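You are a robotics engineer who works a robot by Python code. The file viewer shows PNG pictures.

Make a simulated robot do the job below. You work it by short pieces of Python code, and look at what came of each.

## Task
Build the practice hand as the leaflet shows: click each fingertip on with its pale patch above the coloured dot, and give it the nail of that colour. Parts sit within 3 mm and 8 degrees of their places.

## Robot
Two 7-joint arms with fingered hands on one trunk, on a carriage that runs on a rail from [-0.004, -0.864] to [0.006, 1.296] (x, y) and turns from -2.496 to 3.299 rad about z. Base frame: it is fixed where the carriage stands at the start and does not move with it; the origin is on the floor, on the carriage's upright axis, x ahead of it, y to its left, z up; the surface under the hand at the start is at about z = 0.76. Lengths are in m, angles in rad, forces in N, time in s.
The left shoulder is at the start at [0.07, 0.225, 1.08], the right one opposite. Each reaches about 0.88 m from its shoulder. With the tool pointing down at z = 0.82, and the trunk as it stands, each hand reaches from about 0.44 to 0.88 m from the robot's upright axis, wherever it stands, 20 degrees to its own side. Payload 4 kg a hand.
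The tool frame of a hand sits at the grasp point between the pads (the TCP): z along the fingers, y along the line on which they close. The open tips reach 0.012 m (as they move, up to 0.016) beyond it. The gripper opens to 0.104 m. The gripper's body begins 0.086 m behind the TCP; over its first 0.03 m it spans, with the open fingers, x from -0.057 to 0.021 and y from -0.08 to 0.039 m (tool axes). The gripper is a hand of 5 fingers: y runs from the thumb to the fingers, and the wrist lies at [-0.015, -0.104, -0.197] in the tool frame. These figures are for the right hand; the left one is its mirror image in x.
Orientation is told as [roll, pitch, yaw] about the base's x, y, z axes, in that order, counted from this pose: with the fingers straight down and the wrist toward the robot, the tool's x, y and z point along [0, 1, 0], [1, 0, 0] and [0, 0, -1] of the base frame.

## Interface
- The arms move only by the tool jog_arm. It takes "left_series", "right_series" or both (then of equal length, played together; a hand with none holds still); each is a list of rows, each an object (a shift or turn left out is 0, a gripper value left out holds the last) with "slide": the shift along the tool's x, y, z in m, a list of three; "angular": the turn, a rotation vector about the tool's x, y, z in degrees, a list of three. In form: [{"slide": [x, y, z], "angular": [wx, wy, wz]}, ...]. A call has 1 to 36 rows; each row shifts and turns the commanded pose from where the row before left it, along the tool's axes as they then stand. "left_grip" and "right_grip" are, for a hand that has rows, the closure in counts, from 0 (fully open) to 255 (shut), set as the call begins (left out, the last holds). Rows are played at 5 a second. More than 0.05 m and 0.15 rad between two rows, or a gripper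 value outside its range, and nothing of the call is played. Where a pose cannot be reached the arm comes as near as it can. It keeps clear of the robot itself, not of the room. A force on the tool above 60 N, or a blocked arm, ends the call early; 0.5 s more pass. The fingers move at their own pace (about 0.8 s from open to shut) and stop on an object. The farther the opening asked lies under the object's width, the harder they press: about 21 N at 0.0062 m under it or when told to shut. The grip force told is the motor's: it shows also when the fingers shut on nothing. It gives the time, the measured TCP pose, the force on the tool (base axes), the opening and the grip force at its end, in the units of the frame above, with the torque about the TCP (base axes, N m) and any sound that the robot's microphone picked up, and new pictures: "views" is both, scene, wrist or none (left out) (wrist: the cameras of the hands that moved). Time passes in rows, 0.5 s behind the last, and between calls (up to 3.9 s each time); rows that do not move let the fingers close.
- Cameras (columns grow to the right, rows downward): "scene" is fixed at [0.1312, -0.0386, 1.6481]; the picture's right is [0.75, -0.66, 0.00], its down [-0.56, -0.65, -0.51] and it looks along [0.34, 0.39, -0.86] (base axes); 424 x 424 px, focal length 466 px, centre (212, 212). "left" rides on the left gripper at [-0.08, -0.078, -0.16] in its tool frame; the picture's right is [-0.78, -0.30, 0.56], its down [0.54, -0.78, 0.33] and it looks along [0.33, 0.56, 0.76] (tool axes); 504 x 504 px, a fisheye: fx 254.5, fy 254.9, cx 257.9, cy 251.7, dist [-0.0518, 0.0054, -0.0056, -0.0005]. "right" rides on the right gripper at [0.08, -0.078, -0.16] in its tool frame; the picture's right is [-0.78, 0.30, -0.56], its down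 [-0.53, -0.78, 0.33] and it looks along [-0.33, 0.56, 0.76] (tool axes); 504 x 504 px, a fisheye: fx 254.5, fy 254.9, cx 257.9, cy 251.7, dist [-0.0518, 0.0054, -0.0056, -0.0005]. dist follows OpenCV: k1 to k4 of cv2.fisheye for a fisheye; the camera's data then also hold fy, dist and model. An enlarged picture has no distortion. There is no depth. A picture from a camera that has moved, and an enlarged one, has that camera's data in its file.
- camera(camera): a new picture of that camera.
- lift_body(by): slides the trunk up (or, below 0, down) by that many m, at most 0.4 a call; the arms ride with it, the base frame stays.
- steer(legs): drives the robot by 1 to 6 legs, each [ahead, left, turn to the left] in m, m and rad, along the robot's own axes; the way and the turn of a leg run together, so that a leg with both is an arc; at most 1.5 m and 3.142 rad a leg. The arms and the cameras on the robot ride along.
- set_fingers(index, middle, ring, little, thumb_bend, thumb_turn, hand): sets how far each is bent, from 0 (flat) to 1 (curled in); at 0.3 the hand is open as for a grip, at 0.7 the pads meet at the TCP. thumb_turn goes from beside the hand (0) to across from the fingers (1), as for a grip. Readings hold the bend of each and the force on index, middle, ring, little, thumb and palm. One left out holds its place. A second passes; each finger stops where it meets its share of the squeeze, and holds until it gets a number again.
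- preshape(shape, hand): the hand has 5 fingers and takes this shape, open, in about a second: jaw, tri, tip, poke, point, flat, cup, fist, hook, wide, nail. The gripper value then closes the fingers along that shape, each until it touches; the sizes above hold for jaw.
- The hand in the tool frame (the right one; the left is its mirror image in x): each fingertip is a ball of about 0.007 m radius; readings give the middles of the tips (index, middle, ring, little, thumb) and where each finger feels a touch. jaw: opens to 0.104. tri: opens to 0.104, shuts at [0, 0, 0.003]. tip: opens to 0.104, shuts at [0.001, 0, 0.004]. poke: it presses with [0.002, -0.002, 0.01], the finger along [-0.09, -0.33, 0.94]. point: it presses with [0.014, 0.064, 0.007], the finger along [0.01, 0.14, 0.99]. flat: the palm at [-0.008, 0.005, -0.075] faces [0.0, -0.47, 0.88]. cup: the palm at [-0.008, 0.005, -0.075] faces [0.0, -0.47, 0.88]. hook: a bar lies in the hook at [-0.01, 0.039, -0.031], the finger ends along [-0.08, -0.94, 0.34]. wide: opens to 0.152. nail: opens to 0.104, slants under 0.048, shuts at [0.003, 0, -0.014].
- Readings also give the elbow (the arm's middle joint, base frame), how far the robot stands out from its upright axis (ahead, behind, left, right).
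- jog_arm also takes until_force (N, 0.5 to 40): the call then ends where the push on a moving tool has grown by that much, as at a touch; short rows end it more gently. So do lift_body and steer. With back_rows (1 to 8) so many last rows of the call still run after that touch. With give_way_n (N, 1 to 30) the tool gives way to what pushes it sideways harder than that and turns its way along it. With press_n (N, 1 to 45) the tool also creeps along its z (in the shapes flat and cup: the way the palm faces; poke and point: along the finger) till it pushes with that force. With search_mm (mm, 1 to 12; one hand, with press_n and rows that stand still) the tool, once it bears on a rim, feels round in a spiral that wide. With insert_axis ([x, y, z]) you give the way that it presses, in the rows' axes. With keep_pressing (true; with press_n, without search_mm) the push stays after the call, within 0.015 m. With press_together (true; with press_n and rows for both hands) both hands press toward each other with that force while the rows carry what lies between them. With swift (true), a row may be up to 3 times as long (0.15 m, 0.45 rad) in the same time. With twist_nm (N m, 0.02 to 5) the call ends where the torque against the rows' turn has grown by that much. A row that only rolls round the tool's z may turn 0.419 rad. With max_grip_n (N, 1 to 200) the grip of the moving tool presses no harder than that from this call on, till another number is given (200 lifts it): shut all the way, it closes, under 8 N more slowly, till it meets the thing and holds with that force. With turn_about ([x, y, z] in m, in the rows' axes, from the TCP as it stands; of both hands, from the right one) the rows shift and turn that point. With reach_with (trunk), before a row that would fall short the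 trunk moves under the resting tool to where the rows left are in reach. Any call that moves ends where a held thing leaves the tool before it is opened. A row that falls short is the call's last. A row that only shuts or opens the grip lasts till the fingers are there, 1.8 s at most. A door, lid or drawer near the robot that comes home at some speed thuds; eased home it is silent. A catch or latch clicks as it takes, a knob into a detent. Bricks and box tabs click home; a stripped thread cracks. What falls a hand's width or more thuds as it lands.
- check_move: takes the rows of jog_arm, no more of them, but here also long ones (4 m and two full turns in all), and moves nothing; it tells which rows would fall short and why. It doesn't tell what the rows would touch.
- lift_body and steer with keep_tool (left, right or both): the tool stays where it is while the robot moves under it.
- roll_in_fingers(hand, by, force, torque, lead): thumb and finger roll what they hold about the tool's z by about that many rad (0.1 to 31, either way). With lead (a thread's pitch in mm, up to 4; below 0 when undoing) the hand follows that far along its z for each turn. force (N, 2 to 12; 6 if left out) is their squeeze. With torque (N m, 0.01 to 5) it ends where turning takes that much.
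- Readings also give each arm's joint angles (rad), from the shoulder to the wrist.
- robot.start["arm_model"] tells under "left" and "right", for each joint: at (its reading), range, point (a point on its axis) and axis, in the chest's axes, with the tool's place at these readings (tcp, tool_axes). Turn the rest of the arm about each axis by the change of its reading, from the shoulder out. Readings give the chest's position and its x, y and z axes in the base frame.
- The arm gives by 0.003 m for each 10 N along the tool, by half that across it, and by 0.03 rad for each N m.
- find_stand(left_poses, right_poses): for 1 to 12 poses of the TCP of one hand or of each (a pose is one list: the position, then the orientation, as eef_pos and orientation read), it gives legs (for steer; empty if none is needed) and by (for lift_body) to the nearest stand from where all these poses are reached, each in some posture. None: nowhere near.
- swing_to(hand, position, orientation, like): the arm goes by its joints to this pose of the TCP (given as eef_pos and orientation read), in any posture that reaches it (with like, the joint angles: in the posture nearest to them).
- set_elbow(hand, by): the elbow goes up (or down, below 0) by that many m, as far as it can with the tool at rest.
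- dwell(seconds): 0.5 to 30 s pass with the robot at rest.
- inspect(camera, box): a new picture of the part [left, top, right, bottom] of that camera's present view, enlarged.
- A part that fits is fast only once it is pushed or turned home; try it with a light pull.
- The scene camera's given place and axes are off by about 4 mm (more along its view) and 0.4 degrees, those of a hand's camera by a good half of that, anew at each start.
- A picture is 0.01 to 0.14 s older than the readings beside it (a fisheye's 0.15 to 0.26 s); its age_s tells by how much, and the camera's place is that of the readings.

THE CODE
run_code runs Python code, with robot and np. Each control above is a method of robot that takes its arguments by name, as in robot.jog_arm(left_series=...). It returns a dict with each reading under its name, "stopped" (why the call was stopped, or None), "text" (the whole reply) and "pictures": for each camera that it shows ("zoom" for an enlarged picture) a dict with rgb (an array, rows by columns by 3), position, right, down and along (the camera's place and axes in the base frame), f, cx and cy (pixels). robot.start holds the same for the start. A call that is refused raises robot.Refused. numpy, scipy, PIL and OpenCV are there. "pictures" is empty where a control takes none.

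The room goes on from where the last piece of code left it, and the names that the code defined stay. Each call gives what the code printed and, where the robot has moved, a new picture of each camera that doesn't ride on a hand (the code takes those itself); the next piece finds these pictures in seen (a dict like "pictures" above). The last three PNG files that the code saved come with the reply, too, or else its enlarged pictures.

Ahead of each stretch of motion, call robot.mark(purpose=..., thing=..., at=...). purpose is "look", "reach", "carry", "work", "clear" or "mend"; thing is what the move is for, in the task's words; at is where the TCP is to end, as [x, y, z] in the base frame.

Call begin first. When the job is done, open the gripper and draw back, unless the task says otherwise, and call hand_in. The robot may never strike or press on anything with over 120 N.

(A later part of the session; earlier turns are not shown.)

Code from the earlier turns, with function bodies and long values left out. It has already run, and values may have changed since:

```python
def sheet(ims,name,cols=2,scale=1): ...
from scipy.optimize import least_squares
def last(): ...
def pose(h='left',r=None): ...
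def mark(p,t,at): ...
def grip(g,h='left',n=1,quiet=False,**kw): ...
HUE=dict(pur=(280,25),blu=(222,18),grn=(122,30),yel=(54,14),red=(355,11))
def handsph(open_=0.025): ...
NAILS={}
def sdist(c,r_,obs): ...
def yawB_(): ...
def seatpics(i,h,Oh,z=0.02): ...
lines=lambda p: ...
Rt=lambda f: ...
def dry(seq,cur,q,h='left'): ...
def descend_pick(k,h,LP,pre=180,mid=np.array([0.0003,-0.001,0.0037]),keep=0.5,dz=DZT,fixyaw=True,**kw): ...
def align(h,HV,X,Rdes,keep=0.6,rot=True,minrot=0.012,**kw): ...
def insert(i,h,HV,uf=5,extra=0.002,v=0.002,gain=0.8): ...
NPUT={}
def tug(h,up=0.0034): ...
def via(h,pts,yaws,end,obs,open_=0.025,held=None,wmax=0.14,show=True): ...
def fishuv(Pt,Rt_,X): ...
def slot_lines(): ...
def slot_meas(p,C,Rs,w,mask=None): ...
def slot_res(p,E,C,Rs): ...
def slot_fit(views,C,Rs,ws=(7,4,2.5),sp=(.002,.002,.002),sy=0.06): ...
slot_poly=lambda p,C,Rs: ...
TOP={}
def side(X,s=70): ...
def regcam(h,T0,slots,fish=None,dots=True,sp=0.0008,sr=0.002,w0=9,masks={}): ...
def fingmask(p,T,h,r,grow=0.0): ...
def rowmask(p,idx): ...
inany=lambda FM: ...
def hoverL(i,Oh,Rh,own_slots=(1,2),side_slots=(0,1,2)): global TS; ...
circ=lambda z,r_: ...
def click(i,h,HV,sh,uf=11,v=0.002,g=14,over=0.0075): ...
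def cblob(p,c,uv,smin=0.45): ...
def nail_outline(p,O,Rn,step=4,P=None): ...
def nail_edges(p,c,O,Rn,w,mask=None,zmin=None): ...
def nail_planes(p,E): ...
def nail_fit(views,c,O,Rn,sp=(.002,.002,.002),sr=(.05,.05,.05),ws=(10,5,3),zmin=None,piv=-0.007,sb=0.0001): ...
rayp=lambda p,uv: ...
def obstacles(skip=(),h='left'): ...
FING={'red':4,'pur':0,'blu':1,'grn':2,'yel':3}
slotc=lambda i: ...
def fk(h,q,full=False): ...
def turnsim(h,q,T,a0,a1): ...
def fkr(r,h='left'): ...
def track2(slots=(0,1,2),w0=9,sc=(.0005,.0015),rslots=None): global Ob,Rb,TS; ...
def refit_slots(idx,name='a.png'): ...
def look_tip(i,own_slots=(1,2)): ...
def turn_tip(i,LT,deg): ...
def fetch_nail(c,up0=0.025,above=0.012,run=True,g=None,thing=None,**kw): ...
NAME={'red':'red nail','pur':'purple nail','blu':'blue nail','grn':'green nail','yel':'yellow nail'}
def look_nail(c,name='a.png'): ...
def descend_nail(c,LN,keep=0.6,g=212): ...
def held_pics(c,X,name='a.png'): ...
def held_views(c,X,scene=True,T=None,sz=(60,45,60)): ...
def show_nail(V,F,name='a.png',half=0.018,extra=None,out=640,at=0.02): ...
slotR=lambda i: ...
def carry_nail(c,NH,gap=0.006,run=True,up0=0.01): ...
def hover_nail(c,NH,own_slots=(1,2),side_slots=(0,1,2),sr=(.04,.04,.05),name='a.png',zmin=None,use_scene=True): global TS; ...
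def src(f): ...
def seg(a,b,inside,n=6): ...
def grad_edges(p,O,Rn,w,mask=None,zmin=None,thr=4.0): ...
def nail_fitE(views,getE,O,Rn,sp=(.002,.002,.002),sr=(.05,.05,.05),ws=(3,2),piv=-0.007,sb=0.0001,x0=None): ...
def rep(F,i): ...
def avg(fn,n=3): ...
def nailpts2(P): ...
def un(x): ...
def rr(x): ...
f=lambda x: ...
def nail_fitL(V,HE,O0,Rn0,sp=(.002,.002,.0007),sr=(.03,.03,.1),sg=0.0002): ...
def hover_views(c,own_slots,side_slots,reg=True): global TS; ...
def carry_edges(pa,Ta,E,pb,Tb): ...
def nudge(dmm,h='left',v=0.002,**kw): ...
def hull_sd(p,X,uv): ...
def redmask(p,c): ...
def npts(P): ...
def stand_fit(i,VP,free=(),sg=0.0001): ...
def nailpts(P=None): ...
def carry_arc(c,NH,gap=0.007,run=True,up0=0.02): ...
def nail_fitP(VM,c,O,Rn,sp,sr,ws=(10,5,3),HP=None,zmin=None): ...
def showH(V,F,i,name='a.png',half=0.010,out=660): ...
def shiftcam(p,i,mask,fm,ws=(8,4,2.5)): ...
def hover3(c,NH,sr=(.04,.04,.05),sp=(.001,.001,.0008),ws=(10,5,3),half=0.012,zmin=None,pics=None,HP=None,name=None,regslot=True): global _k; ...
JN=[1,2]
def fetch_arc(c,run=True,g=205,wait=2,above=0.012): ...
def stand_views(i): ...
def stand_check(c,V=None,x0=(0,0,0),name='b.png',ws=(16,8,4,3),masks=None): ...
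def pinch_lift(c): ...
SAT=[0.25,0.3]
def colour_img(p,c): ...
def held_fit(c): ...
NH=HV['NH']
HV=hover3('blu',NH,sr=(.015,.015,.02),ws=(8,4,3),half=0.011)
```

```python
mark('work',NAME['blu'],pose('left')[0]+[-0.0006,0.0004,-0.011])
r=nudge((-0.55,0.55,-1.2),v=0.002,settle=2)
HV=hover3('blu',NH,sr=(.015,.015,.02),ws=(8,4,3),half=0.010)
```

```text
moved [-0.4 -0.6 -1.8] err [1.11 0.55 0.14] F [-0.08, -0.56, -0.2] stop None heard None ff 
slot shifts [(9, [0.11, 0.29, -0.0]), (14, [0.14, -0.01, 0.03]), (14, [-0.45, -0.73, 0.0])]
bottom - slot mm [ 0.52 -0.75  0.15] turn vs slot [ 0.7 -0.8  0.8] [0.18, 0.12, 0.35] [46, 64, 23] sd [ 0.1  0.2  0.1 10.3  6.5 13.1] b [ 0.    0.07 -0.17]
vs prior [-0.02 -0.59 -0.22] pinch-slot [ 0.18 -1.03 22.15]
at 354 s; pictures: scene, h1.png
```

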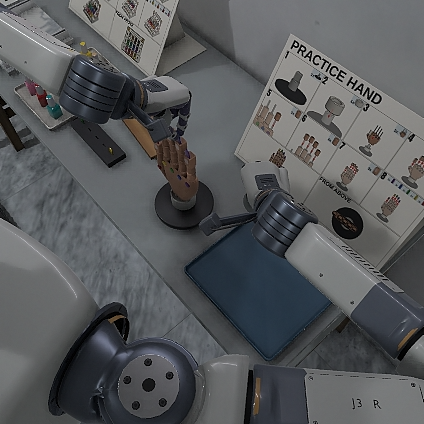

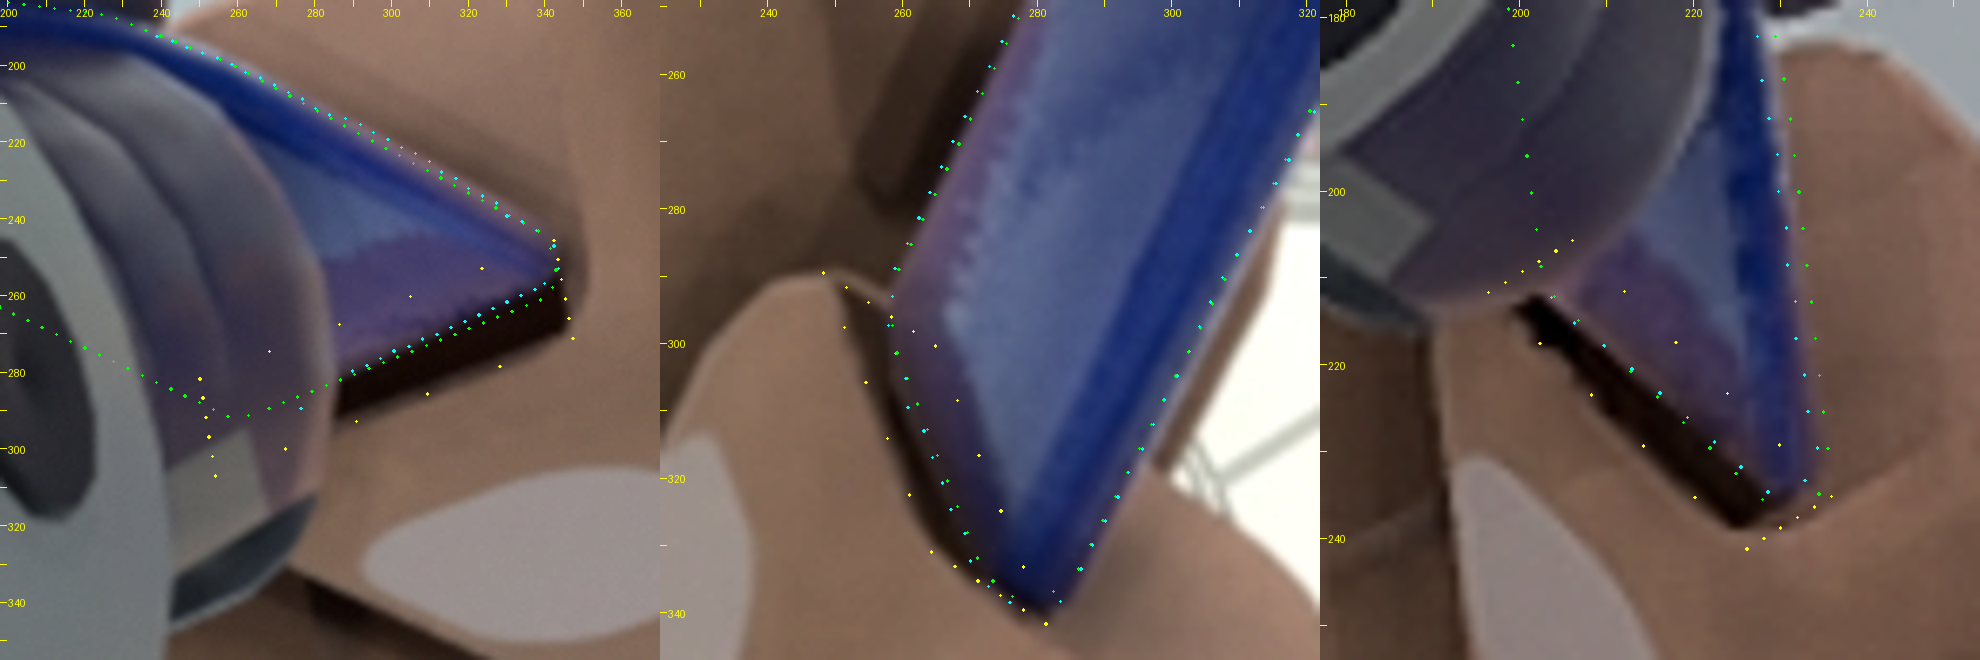

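```python
r=nudge((-0.7,0.8,0.0),v=0.002,settle=2)
HV=hover3('blu',NH,sr=(.015,.015,.02),ws=(8,4,3),half=0.010)
```

```text
moved [-1.4  1.   0.2] err [0.41 0.75 0.34] F [0.02, -0.03, 0.28] stop None heard None ff 
slot shifts [(10, [-0.3, 0.13, 0.0]), (14, [0.2, 0.1, 0.12]), (12, [0.18, -0.3, 0.0])]
bottom - slot mm [-0.17 -0.31  0.17] turn vs slot [ 0.5 -1.   0.6] [0.1, 0.18, 0.17] [47, 65, 23] sd [ 0.1  0.2  0.1 10.3  6.5 11. ] b [-0.01  0.15 -0.03]
vs prior [ 0.29 -0.41 -0.68] pinch-slot [-0.56 -0.49 22.16]
at 354 s; pictures: scene, h2.png
```

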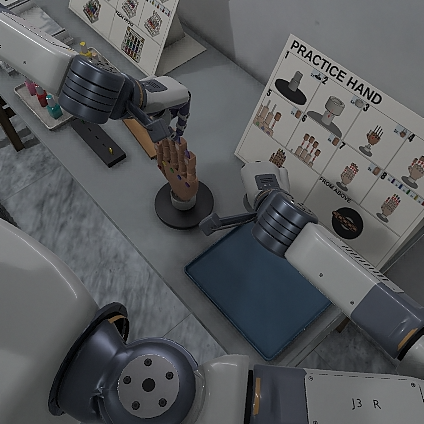

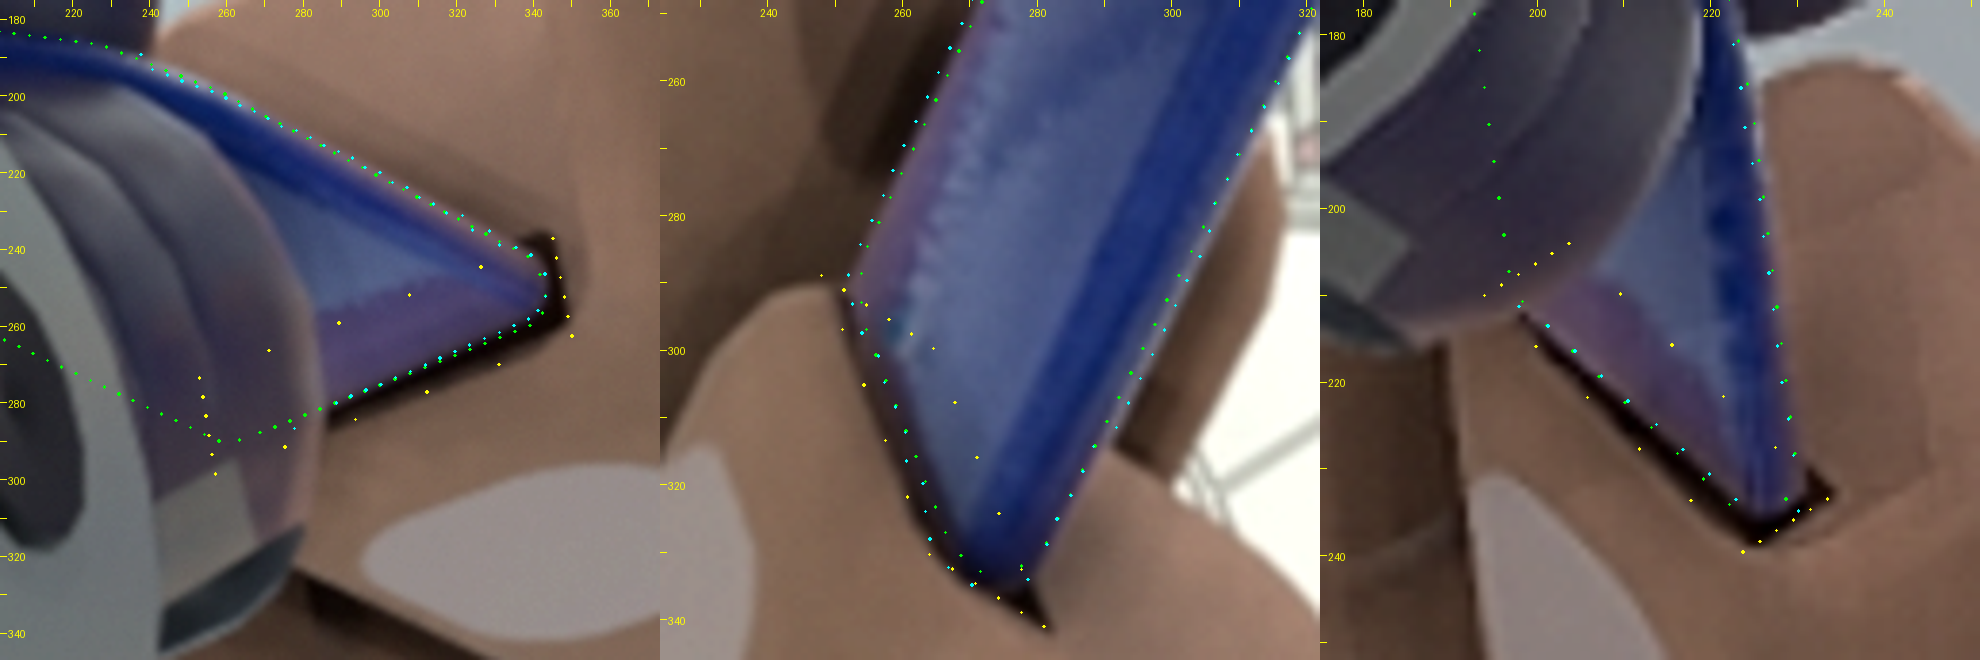

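```python
r=nudge((0.5,0.5,-12),v=0.0025,until_force=2.5)
print({k:r[k] for k in r if k.startswith('left_') and k[5:] in('eef_pos','contact_force','finger forces','touch')},r['left_fingertips'][0],r['left_fingertips'][4])
HV=hover3('blu',NH,sr=(.02,.02,.03),ws=(8,4,3),half=0.016,zmin=slotc(1)[2]+0.001,regslot=False)
```

```text
!! stopped in row 7 (left hand): the force on the tool changed by as much as was asked; the commanded pose now lies on the row's line, as far along as the tool got []
moved [ -0.7   0.4 -10.7] err [-0.79  0.65  1.64] F [-0.16, 0.44, 2.49] stop stopped in row 7 (left hand): the force on the tool changed by as much as was asked; the commanded pose now lies on the row's line, as far along as the tool got heard None ff 
{'left_eef_pos': [0.4393, 0.4156, 1.0094], 'left_contact_force': [0.1, -0.1, -0.1], 'left_finger forces': [8.0, 0.0, 0.1, 0.0, 7.8, 0.0], 'left_touch': [[-0.0014, 0.0004, 0.0042], None, None, None, [-0.0019, -0.0014, 0.0028]]} [-0.0021, 0.0049, 0.0038] [-0.0007, -0.0062, 0.0031]
slot shifts [(0, [0.0, 0.0, 0.0]), (0, [0.0, 0.0, 0.0]), (0, [0.0, 0.0, 0.0])]
bottom - slot mm [-0.88  0.07 -9.18] turn vs slot [0.9 0.1 1.7] [0.05, 0.11, 0.09] [16, 16, 6] sd [ 0.2  0.2  0.2 17.4 14.4 13.9] b [-0.    0.02 -0.01]
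vs prior [ 0.17 -0.87  0.4 ] pinch-slot [-0.86 -0.23 12.81]
at 356 s; pictures: scene, h0.png
```

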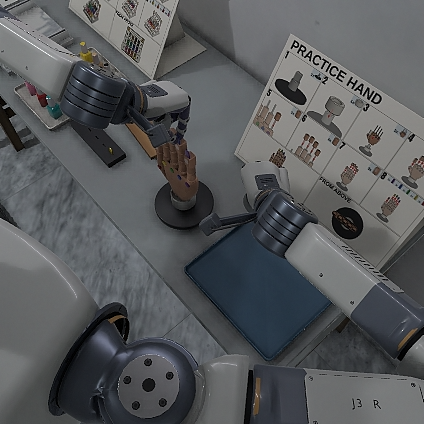

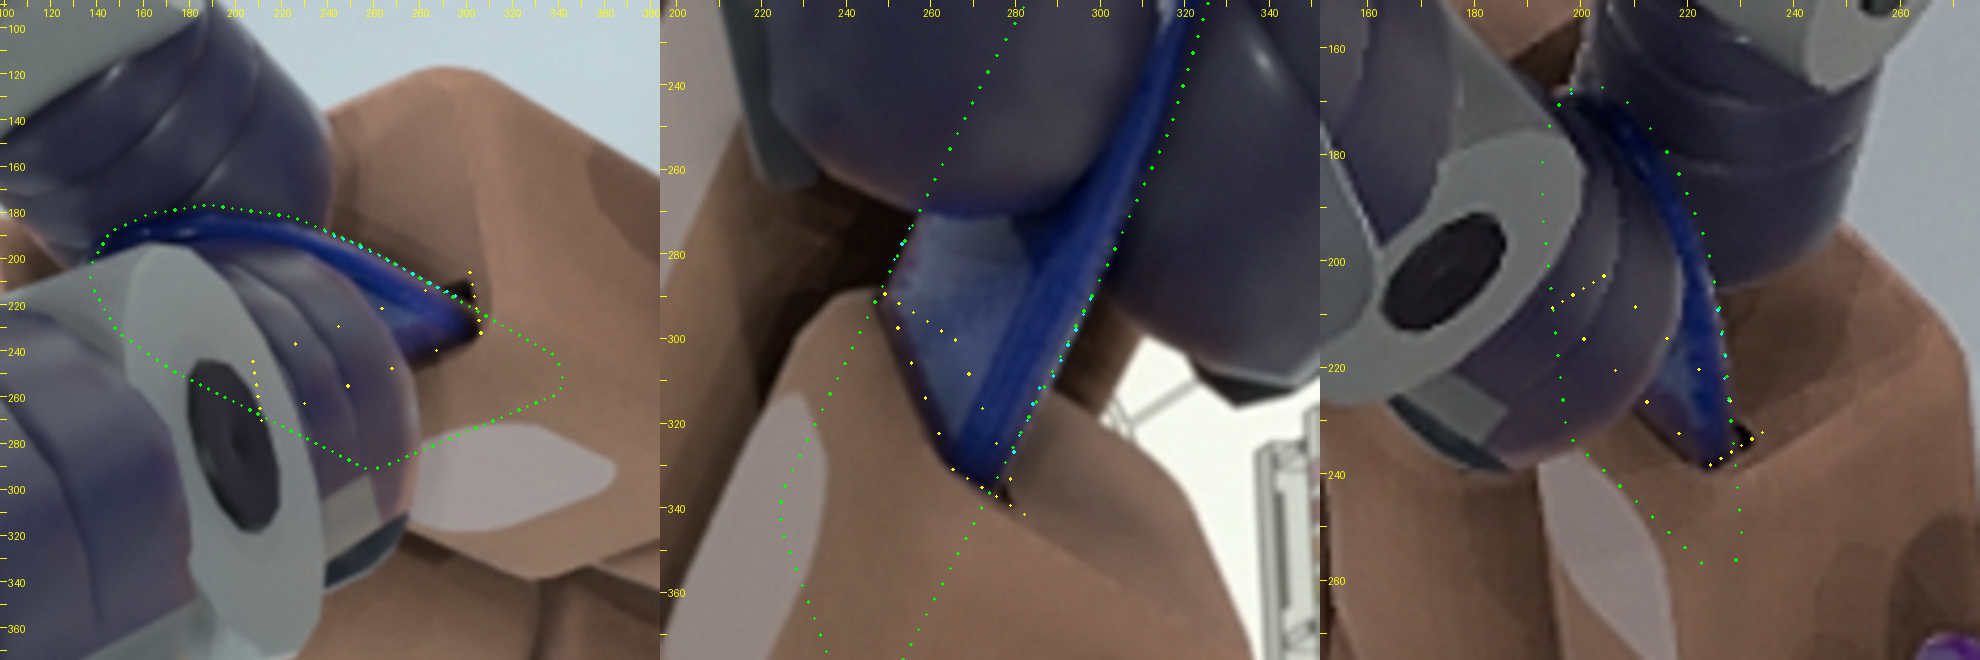

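```python
NPUT['blu']=slotc(1)+[0,0,0.020]
for k in('grn','yel'): NAILS[k]=NAILS[k]+[-0.0006,0,0]
r=fetch_arc('grn')
SAT[:]=[0.2,0.3];LN=look_nail('grn')
SAT[:]=[0.1,0.15];HUE['blu']=(250,35);S=stand_check('blu',name=None)
sheet([LN['im'].resize((660,660))]+S['ims'],'a.png',3,1)
```

```text
n 16 len 0.47 slack -0.1 hand (np.float64(6.3), 'blu', 46, 1.5) arm (np.float64(146.6), 'polish') qm 0.28 err 0.000 elbow [0.01 0.83 1.12] q [ 1.42  1.24 -1.81  1.75  1.25 -0.58  0.31] [[0.44, 0.416, 1.045], [0.43, 0.51, 1.025], [0.408, 0.773, 0.83], [0.408, 0.773, 0.805]]
t 361.2 stop None pos [0.4084, 0.7718, 0.8077] ori [-0.001, -0.004, -0.014] F [0.1, 0.5, -1.1] T [0.01, 0.0, 0.03] w 0.021 0.2
  ff [0.0, 0.0, 0.0, 0.1, 0.1, 0.0] bend [0.61, 0.93, 0.95, 0.96, 0.61, 1.0] q [1.396, 1.239, -1.775, 1.756, 1.232, -0.59, 0.328] elbow [0.0086, 0.8278, 1.1142] chest 1.1427
  tips [[-0.0002, 0.0169, 0.0044], [0.0089, -0.0041, -0.0473], [0.0244, -0.0068, -0.0543], [0.036, -0.008, -0.0622], [0.0002, -0.0185, 0.0025]]
   left_mean force [0.2, 0.06, -0.21]
  err mm [ 0.59 -1.    2.93] deg [-0.06 -0.23  0.2 ]
grn vs map [-0.2  0.   0. ] grasp pt in tool [ 0.9 -1.1 18.5] tips mid [ 0.  -0.8  3.4] [0.07] 40
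blu mouth off [-0.06  1.05  0.06] turn [ 1.2 -3.7  0.9] top-slot [-1.3  0.7 19.5] rms [0.13, 0.1] [56, 21]
at 361 s; pictures: scene, a.png
```

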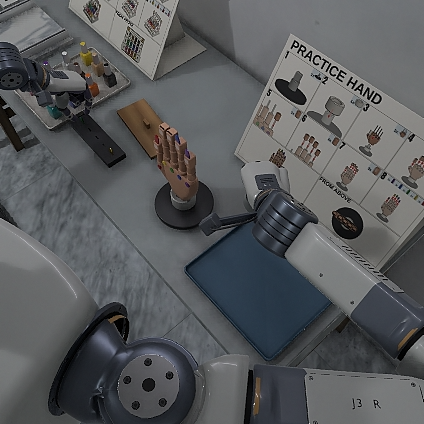

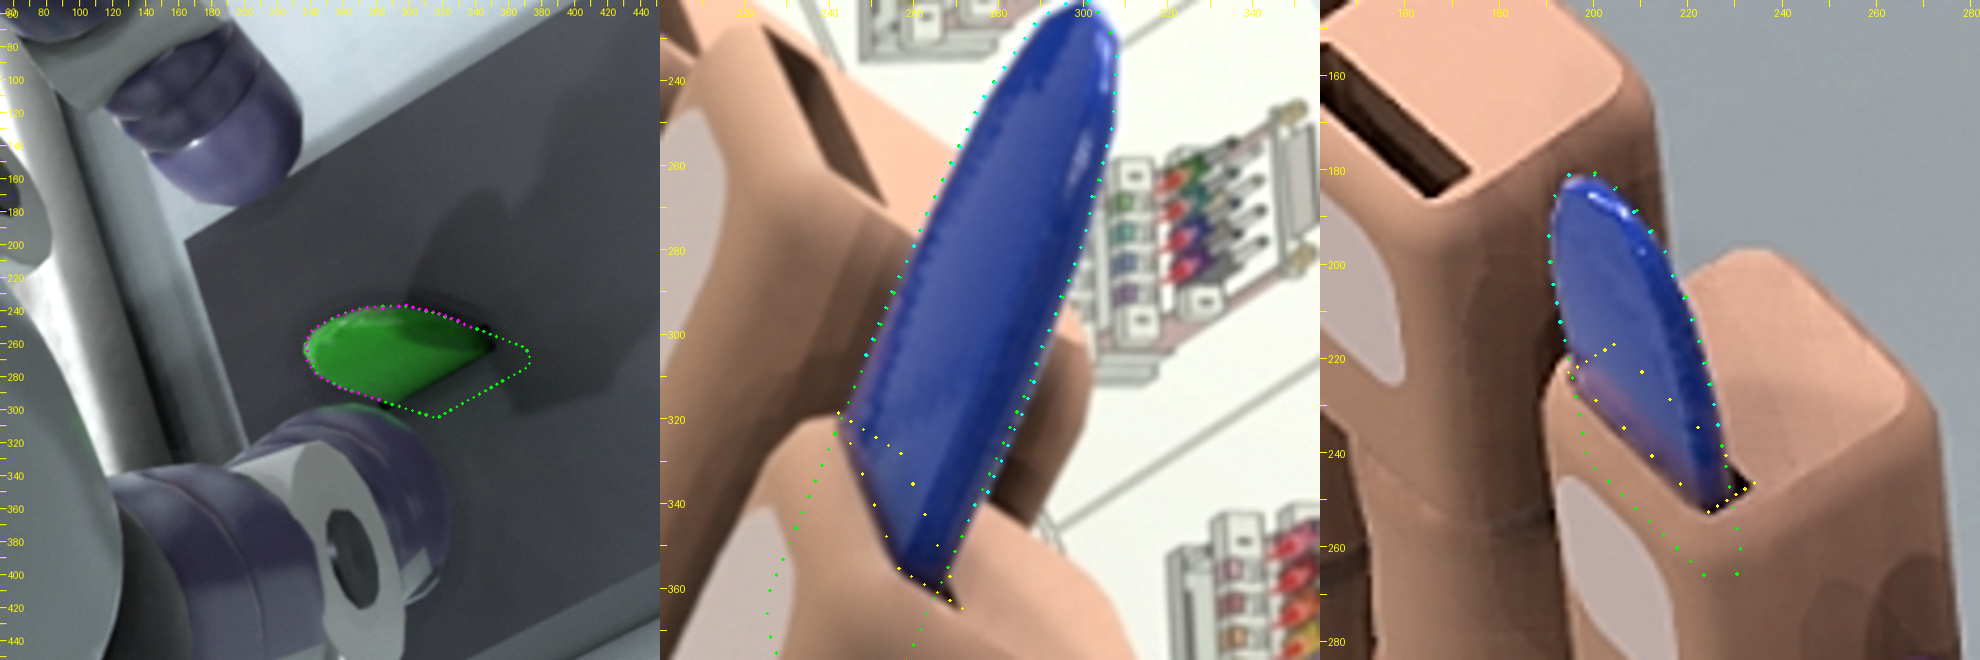

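```python
NPUT['blu']=S['O'];SAT[:]=[0.2,0.3]
LN=descend_nail('grn',LN,keep=0.6,g=212)
```

```text
t 362.3 stop None pos [0.4066, 0.7746, 0.7917] ori [0.0, -0.004, -0.011] F [0.6, -0.6, -0.3] T [0.03, -0.01, -0.01] w 0.0148 0.0
  ff [0.1, 0.0, 0.0, 0.0, 0.1, 0.1] bend [0.63, 0.93, 0.95, 0.96, 0.64, 1.0] q [1.367, 1.229, -1.78, 1.735, 1.215, -0.557, 0.333] elbow [0.0093, 0.8304, 1.1101] chest 1.1427
  tips [[0.0003, 0.0154, 0.0043], [0.0089, -0.0041, -0.0473], [0.0244, -0.0068, -0.0543], [0.0373, -0.007, -0.0615], [0.0002, -0.0171, 0.0041]]
   left_mean force [0.21, -0.02, 0.16]
  err mm [-0.44  0.82  0.24] deg [-0.   -0.23  0.37]
grn vs map [-1.4 -0.1 -0. ] grasp pt in tool [-1.6 -0.9  3.1] tips mid [ 0.2 -0.8  4.2] [0.07] 42
at 362 s; pictures: scene, a.png
```

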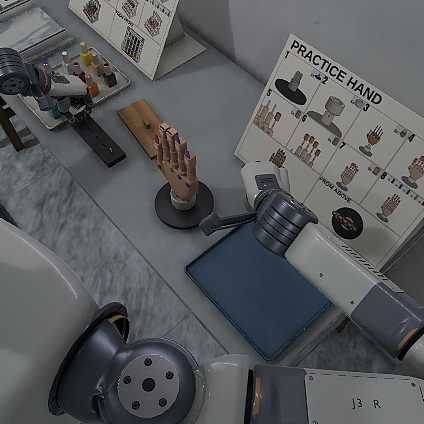

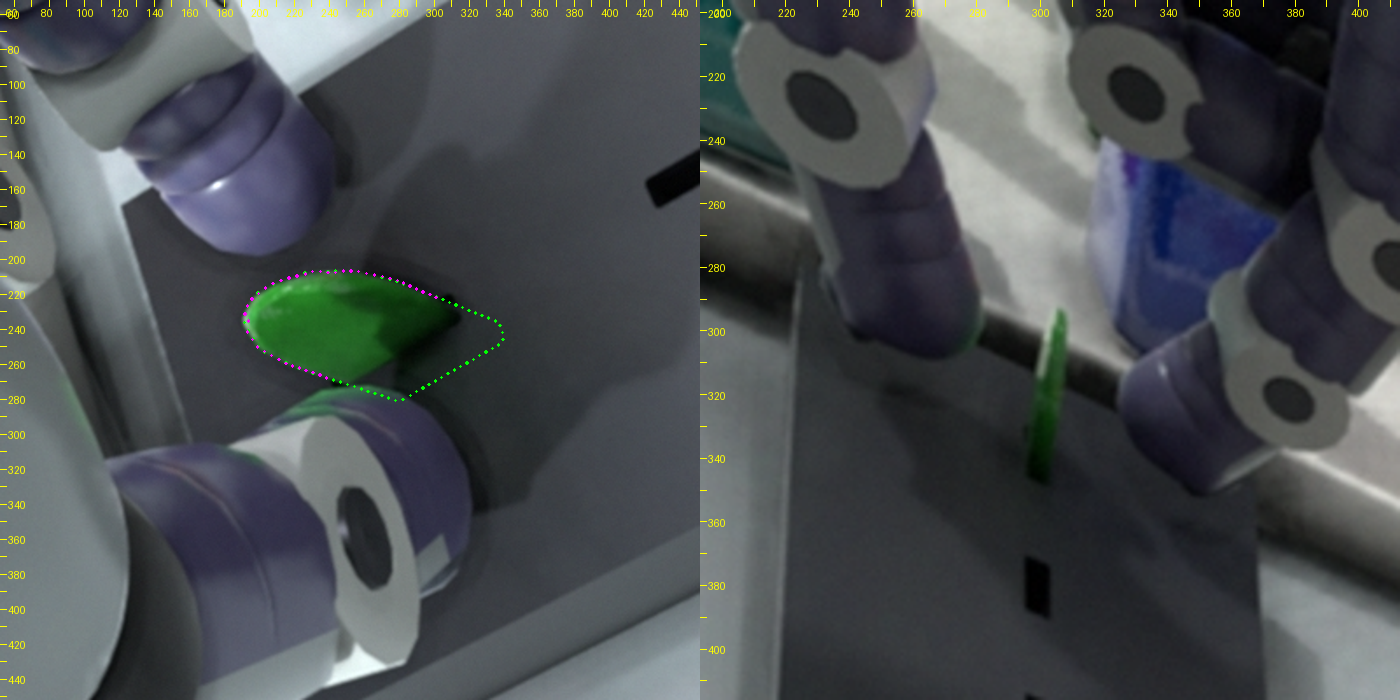

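```python
def pinch_lift(c):
    r=grip(255,'left',max_grip_n=8);ff=r['left_finger forces'];assert min(ff[0],ff[4])>3 and np.linalg.norm(r['left_mean force'])<2.5
    mark('carry',NAME[c],slotc(FING[c])+[0,0,0.016])
    r=nudge((0,0,24),v=0.008,settle=2);ft=np.array(last()['left_fingertips']);print(ft[0],ft[4],last()['left_touch'])
    return held_fit(c)
NH=pinch_lift('grn')
```

```text
t 363.5 stop None pos [0.4065, 0.7747, 0.7916] ori [0.0, -0.004, -0.011] F [-0.2, 0.0, 0.1] T [0.04, -0.05, 0.03] w 0.0001 7.9
  ff [6.8, 0.0, 0.0, 0.1, 7.0, 0.1] bend [0.7, 0.94, 0.97, 0.98, 0.7, 1.0] q [1.367, 1.229, -1.78, 1.735, 1.213, -0.557, 0.335] elbow [0.0093, 0.8304, 1.1101] chest 1.1426
  tips [[-0.0021, 0.0064, 0.0043], [0.0096, -0.0047, -0.0499], [0.0253, -0.0072, -0.0581], [0.0353, -0.0089, -0.064], [0.0004, -0.0061, 0.0025]]
   left_mean force [0.01, 0.26, 0.0]
   left_touch [[-0.0024, 0.002, 0.0035], None, None, None, [-0.0009, 0.0003, 0.0028]]
moved [-0.2 -1.  24.5] err [-0.74 -0.08  0.64] F [0.32, 0.07, 0.18] stop None heard None ff 
[-0.001   0.0061  0.0042] [ 0.0004 -0.0061  0.0025] [[-0.0008, 0.0018, 0.0047], None, None, None, [-0.0006, 0.0003, 0.0041]]
[ 0.36  2.08 -0.65] [[-0.115, 0.993, 0.005], [0.99, 0.114, 0.077], [0.076, 0.014, -0.997]] [0.11, 0.47] [63, 33] [0.1 0.2 0.3 8.8 4.8 6.3]
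at 365 s; pictures: scene, a.png
```

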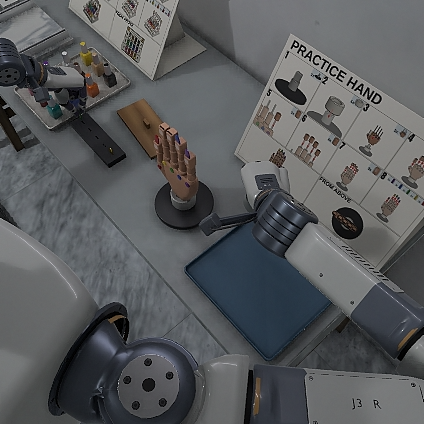

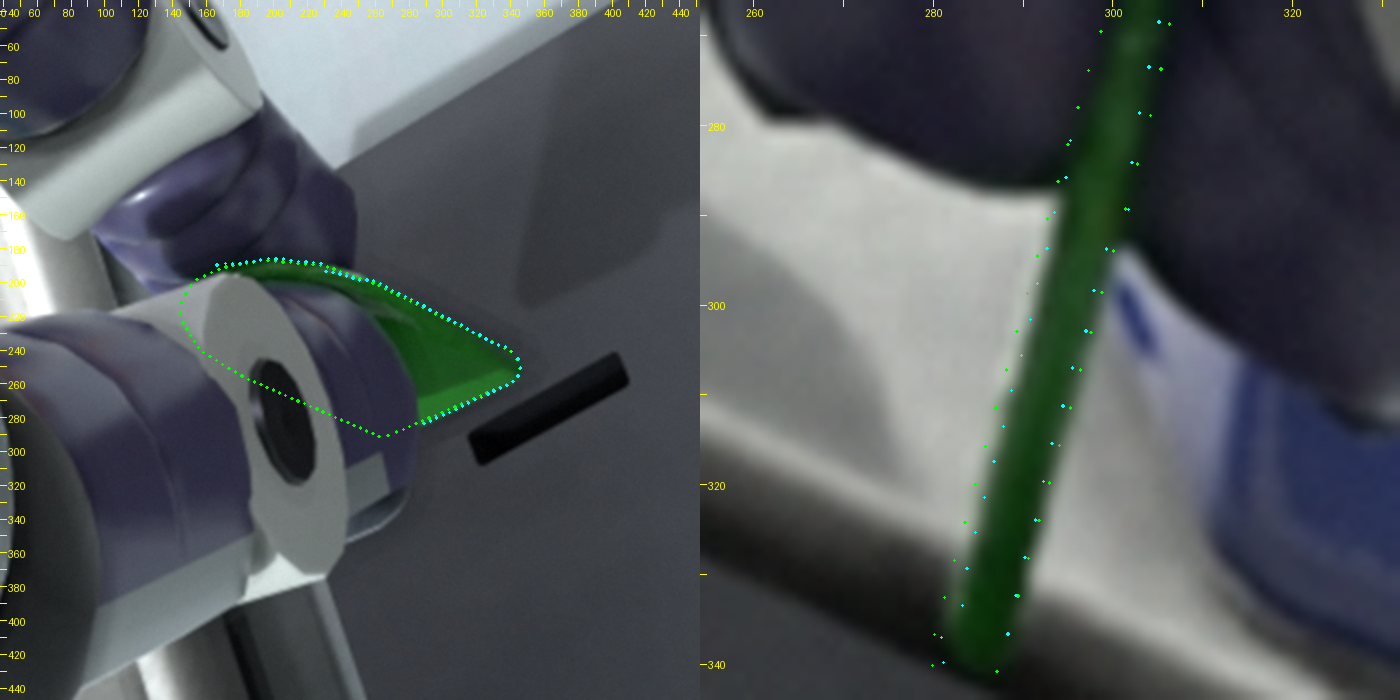

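```python
NH=(NH[0]-0.0028*np.array([0.41,0.40,0.82]),NH[1])
w=carry_arc('grn',NH,run=False);c0,r0=handsph(0.012);print('at seat',sdist(w[-1][0]-[0,0,0.016]+c0@w[-1][1].T,r0,obstacles(('tip2','pin2'),'left')))
r=carry_arc('grn',NH)
SAT[:]=[0.08,0.15];HUE['grn']=(110,45)
HV=hover3('grn',NH,ws=(14,8,4,3),half=0.015)
```

```text
n 16 len 0.43 slack 3.0 hand (np.float64(4.6), 'fing2', 99, 16.0) arm (np.float64(161.4), 'polish') qm 0.29 err 0.000 elbow [0.21 0.74 1.21] q [ 1.79  0.55 -1.53  2.18  1.1  -1.5   1.45] [[0.407, 0.77, 0.835], [0.43, 0.5, 1.03], [0.438, 0.441, 1.05], [0.44, 0.438, 1.032]] [ 0.3 -4.4  7.6]
at seat (np.float64(0.010328255983661069), 'blu', np.int64(46))
n 16 len 0.43 slack 3.0 hand (np.float64(4.6), 'fing2', 99, 16.0) arm (np.float64(161.4), 'polish') qm 0.29 err 0.000 elbow [0.21 0.74 1.21] q [ 1.79  0.55 -1.53  2.18  1.1  -1.5   1.45] [[0.407, 0.77, 0.835], [0.43, 0.5, 1.03], [0.438, 0.441, 1.05], [0.44, 0.438, 1.032]] [ 0.3 -4.4  7.6]
t 368.6 stop None pos [0.4418, 0.4367, 1.0319] ori [0.007, -0.075, 0.135] F [-0.4, 0.1, 0.6] T [-0.01, -0.01, -0.04] w 0.0001 7.7
  ff [7.4, 0.0, 0.0, 0.0, 7.4, 0.1] bend [0.69, 1.0, 1.0, 1.0, 0.7, 1.0] q [1.813, 0.539, -1.553, 2.175, 1.107, -1.484, 1.464] elbow [0.2168, 0.7391, 1.2182] chest 1.1429
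  tips [[-0.001, 0.0061, 0.0042], [0.0095, -0.0018, -0.0586], [0.0264, -0.0034, -0.066], [0.0364, -0.0047, -0.0709], [0.0004, -0.0061, 0.0025]]
   left_mean force [-0.1, -0.25, 0.11]
   left_touch [[-0.0011, 0.0025, 0.0039], None, None, None, [-0.0003, 0.0004, 0.0039]]
  err mm [ 1.62 -1.4   0.17] deg [0.08 0.14 0.12]
slot shifts [(11, [-0.89, 0.19, -0.0]), (24, [-0.13, -0.19, -0.01]), (24, [-0.01, -0.03, 0.05])]
bottom - slot mm [-0.76 -1.63  7.64] turn vs slot [ 0.4  0.9 -0.4] [0.38, 0.15, 0.35] [1, 79, 30] sd [ 0.1  0.3  0.1 13.7  5.5  8. ] b [0.01 0.02 0.06]
vs prior [-1.65 -0.61  0.21] pinch-slot [-0.37 -1.78 29.64]
at 369 s; pictures: scene, h1.png
```

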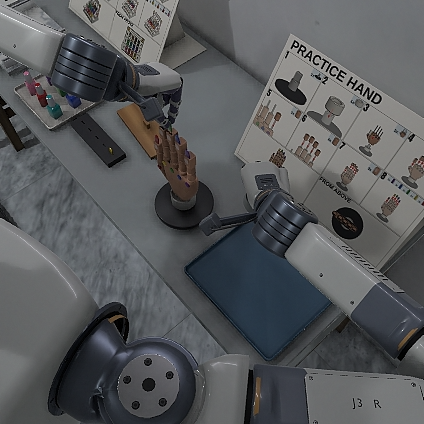

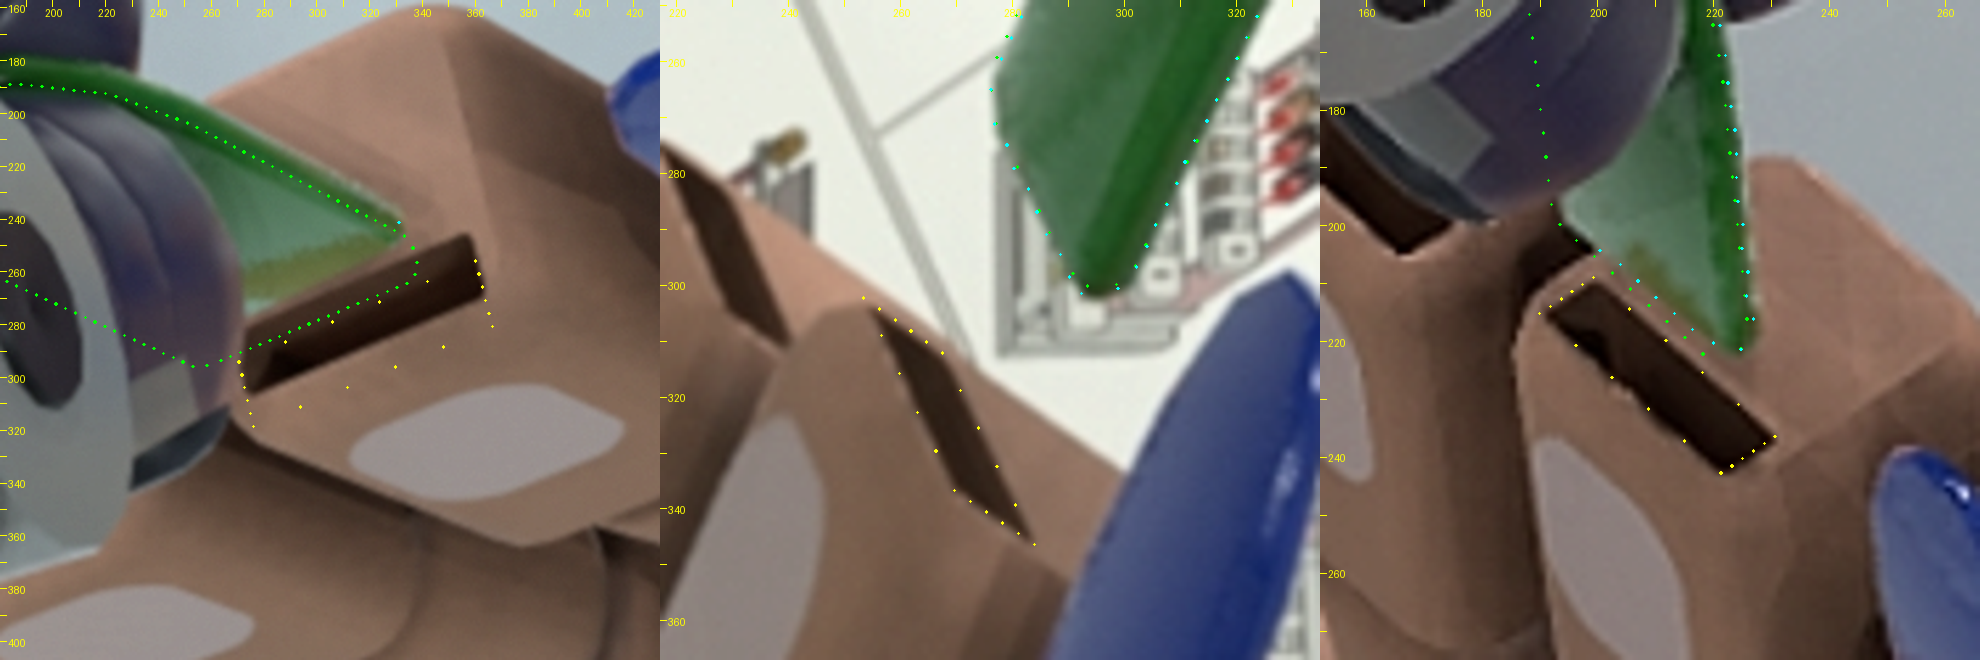

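```python
def shiftcam(p,i,mask,fm,ws=None):
    ws=ws or ((18,9,4,2.5) if p['f']/np.linalg.norm(slotc(i)-p['position'])>7500 else (8,4,2.5))
    x=np.zeros(3);cam=lambda x:dict(p,position=p['position']+p['right']*x[0]+p['down']*x[1])
    for w in ws:
        Ea=slot_meas(cam(x),*TOP[i],w,mask);Eb=slot_meas(cam(x),*TOP[i],w,fm);E=np.r_[Ea[~np.isin(Ea[:,2],JN)],Eb[np.isin(Eb[:,2],JN)]]
        if w>10: E=Eb[np.isin(Eb[:,2],JN)]
        if len(E)<4: break
        x=least_squares(lambda x:np.r_[(slot_res(cam(x),E,*TOP[i])-x[2])/0.0001,x[:2]/0.001,x[2]/0.00005],x,loss='soft_l1',x_scale=1e-3).x
    return cam(x),E,x
HUE['grn']=(112,45)
HV=hover3('grn',NH,ws=(14,8,4,3),half=0.015,pics=HV['pics'])
```

```text
slot shifts [(18, [-0.6, 1.58, 0.0]), (24, [-0.13, -0.19, -0.01]), (24, [-0.01, -0.03, 0.05])]
bottom - slot mm [-0.56 -1.12  7.52] turn vs slot [ 1.   0.8 -0.4] [0.09, 0.15, 0.34] [65, 79, 30] sd [0.1 0.2 0.1 9.1 4.2 8. ] b [-0.08  0.03  0.1 ]
vs prior [-0.34 -0.72  0.8 ] pinch-slot [-0.24 -1.52 29.52]
at 369 s; pictures: h2.png
```

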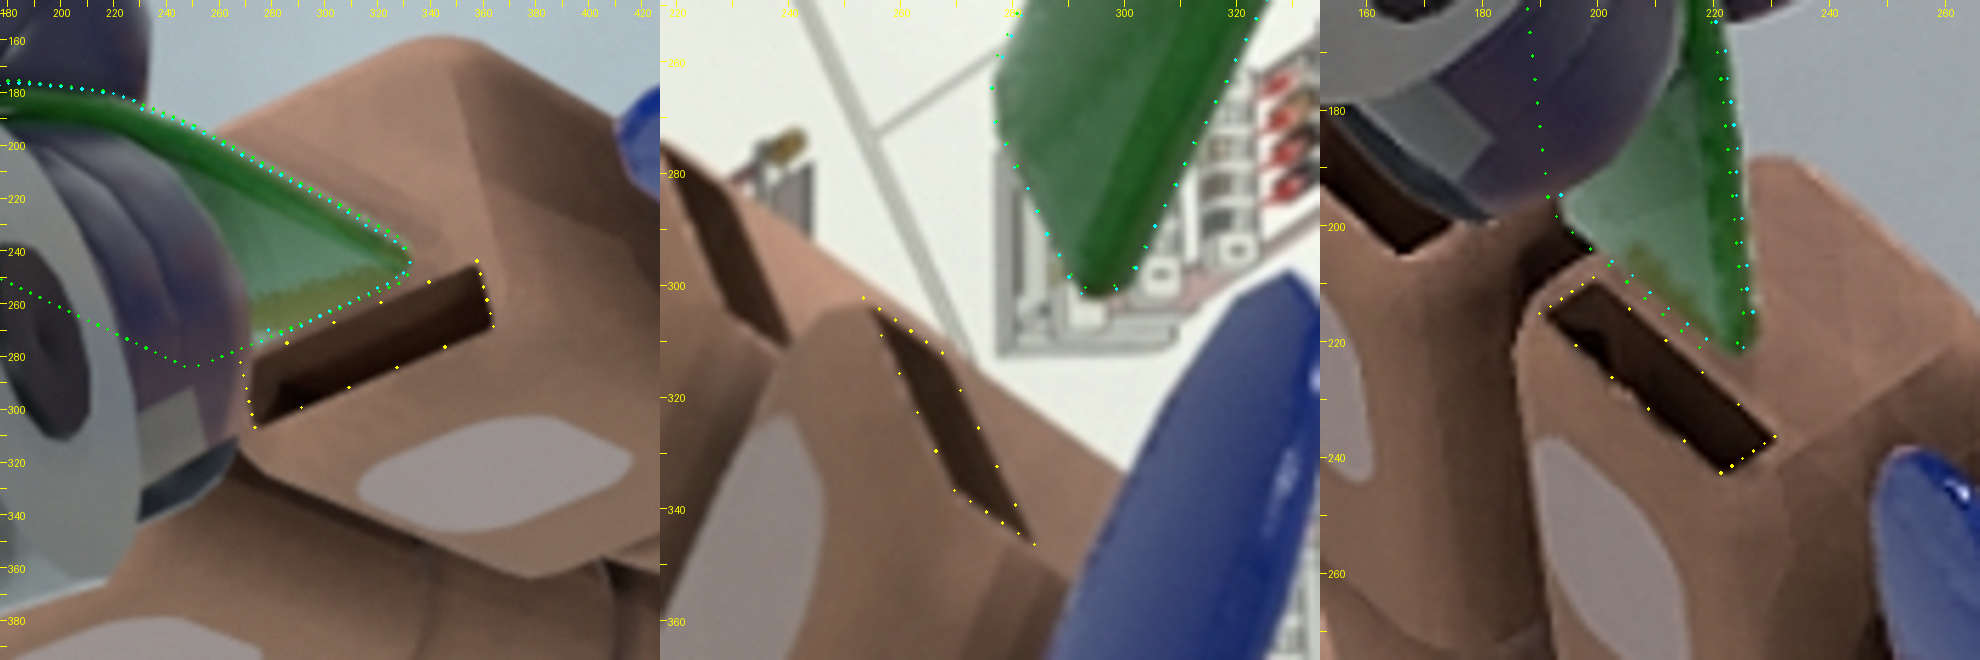

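```python
NH=HV['NH']
r=nudge((0.15,1.6,-6.0),v=0.003,settle=2)
HV=hover3('grn',NH,sr=(.015,.015,.02),ws=(9,5,3),half=0.011)
```

```text
moved [-2.2  2.5 -5.7] err [-0.73 -0.5   0.47] F [0.11, 0.13, -0.1] stop None heard None ff 
slot shifts [(12, [-0.61, -0.73, 0.01]), (17, [0.02, -0.05, 0.04]), (13, [0.12, -0.12, 0.06])]
bottom - slot mm [-0.44  0.49  1.8 ] turn vs slot [ 1.   0.7 -0.3] [0.1, 0.14, 0.18] [65, 76, 30] sd [0.1 0.2 0.1 7.9 3.7 9.6] b [-0.04  0.18  0.02]
vs prior [-0.01 -0.25 -0.19] pinch-slot [-0.18  0.12 23.79]
at 370 s; pictures: scene, h0.png
```

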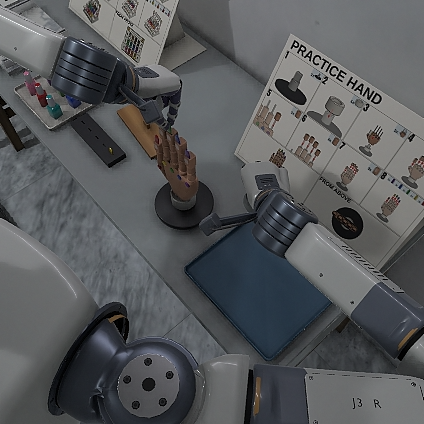

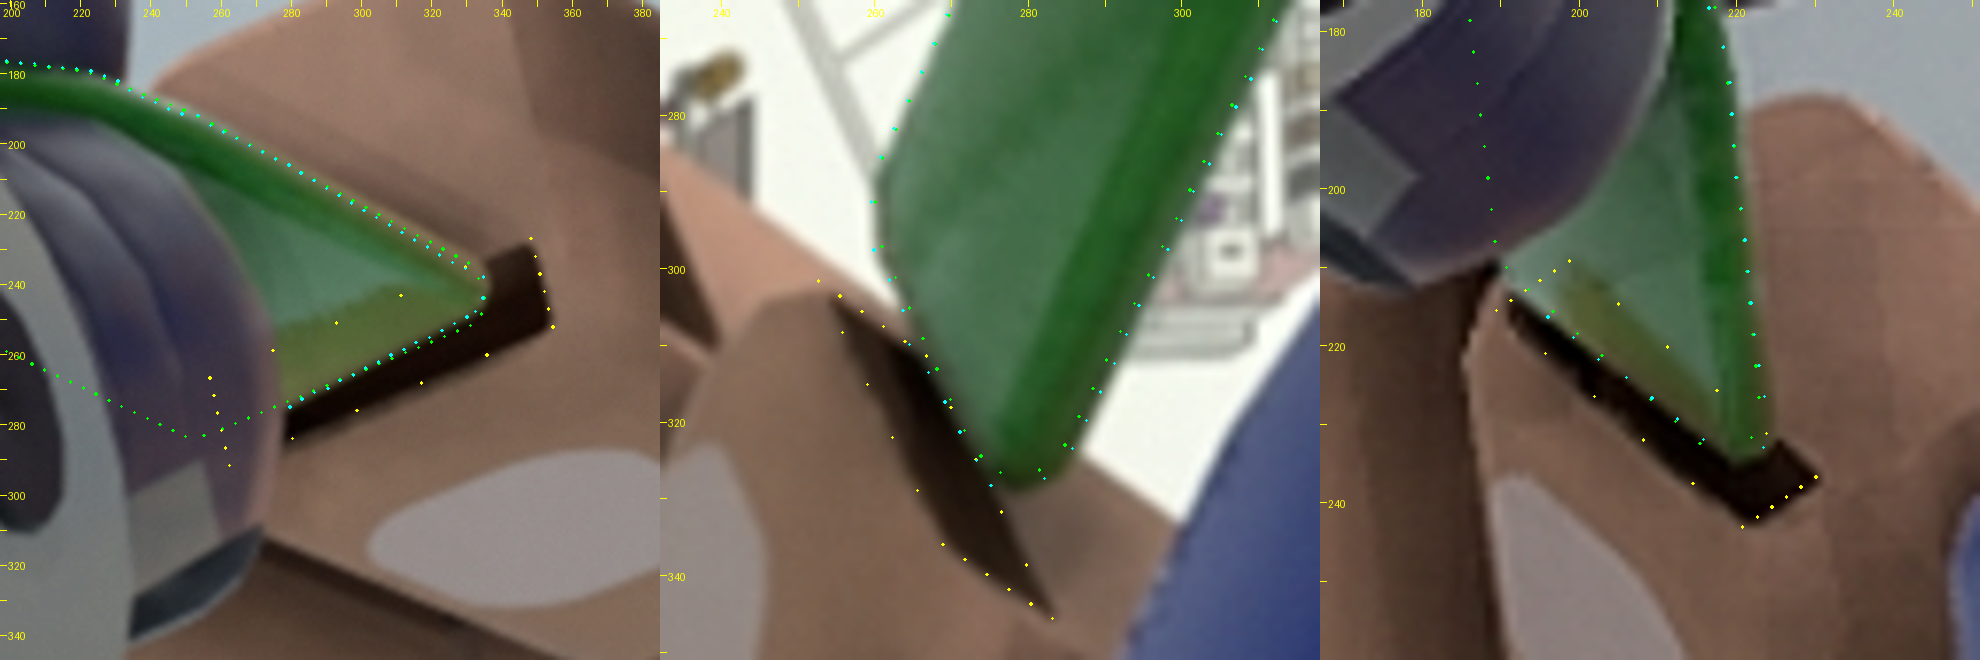

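```python
mark('work',NAME['grn'],pose('left')[0]+[0.0004,-0.0004,-0.011])
r=nudge((0.45,-0.4,-1.3),v=0.002,settle=2)
HV=hover3('grn',NH,sr=(.015,.015,.02),ws=(9,5,3),half=0.010)
```

```text
moved [ 0.8 -0.2 -0.9] err [-0.38 -0.3   0.87] F [-0.18, 0.13, 0.34] stop None heard None ff 
slot shifts [(10, [0.08, -0.32, 0.0]), (14, [0.05, -0.04, 0.05]), (12, [0.08, -0.22, 0.0])]
bottom - slot mm [0.37 0.13 0.29] turn vs slot [1.2 0.6 0.8] [0.12, 0.16, 0.2] [64, 75, 33] sd [0.1 0.2 0.1 8.  3.6 8.6] b [0.   0.05 0.01]
vs prior [-0.11 -0.15 -0.3 ] pinch-slot [ 0.61 -0.32 22.29]
at 370 s; pictures: scene, h1.png
```

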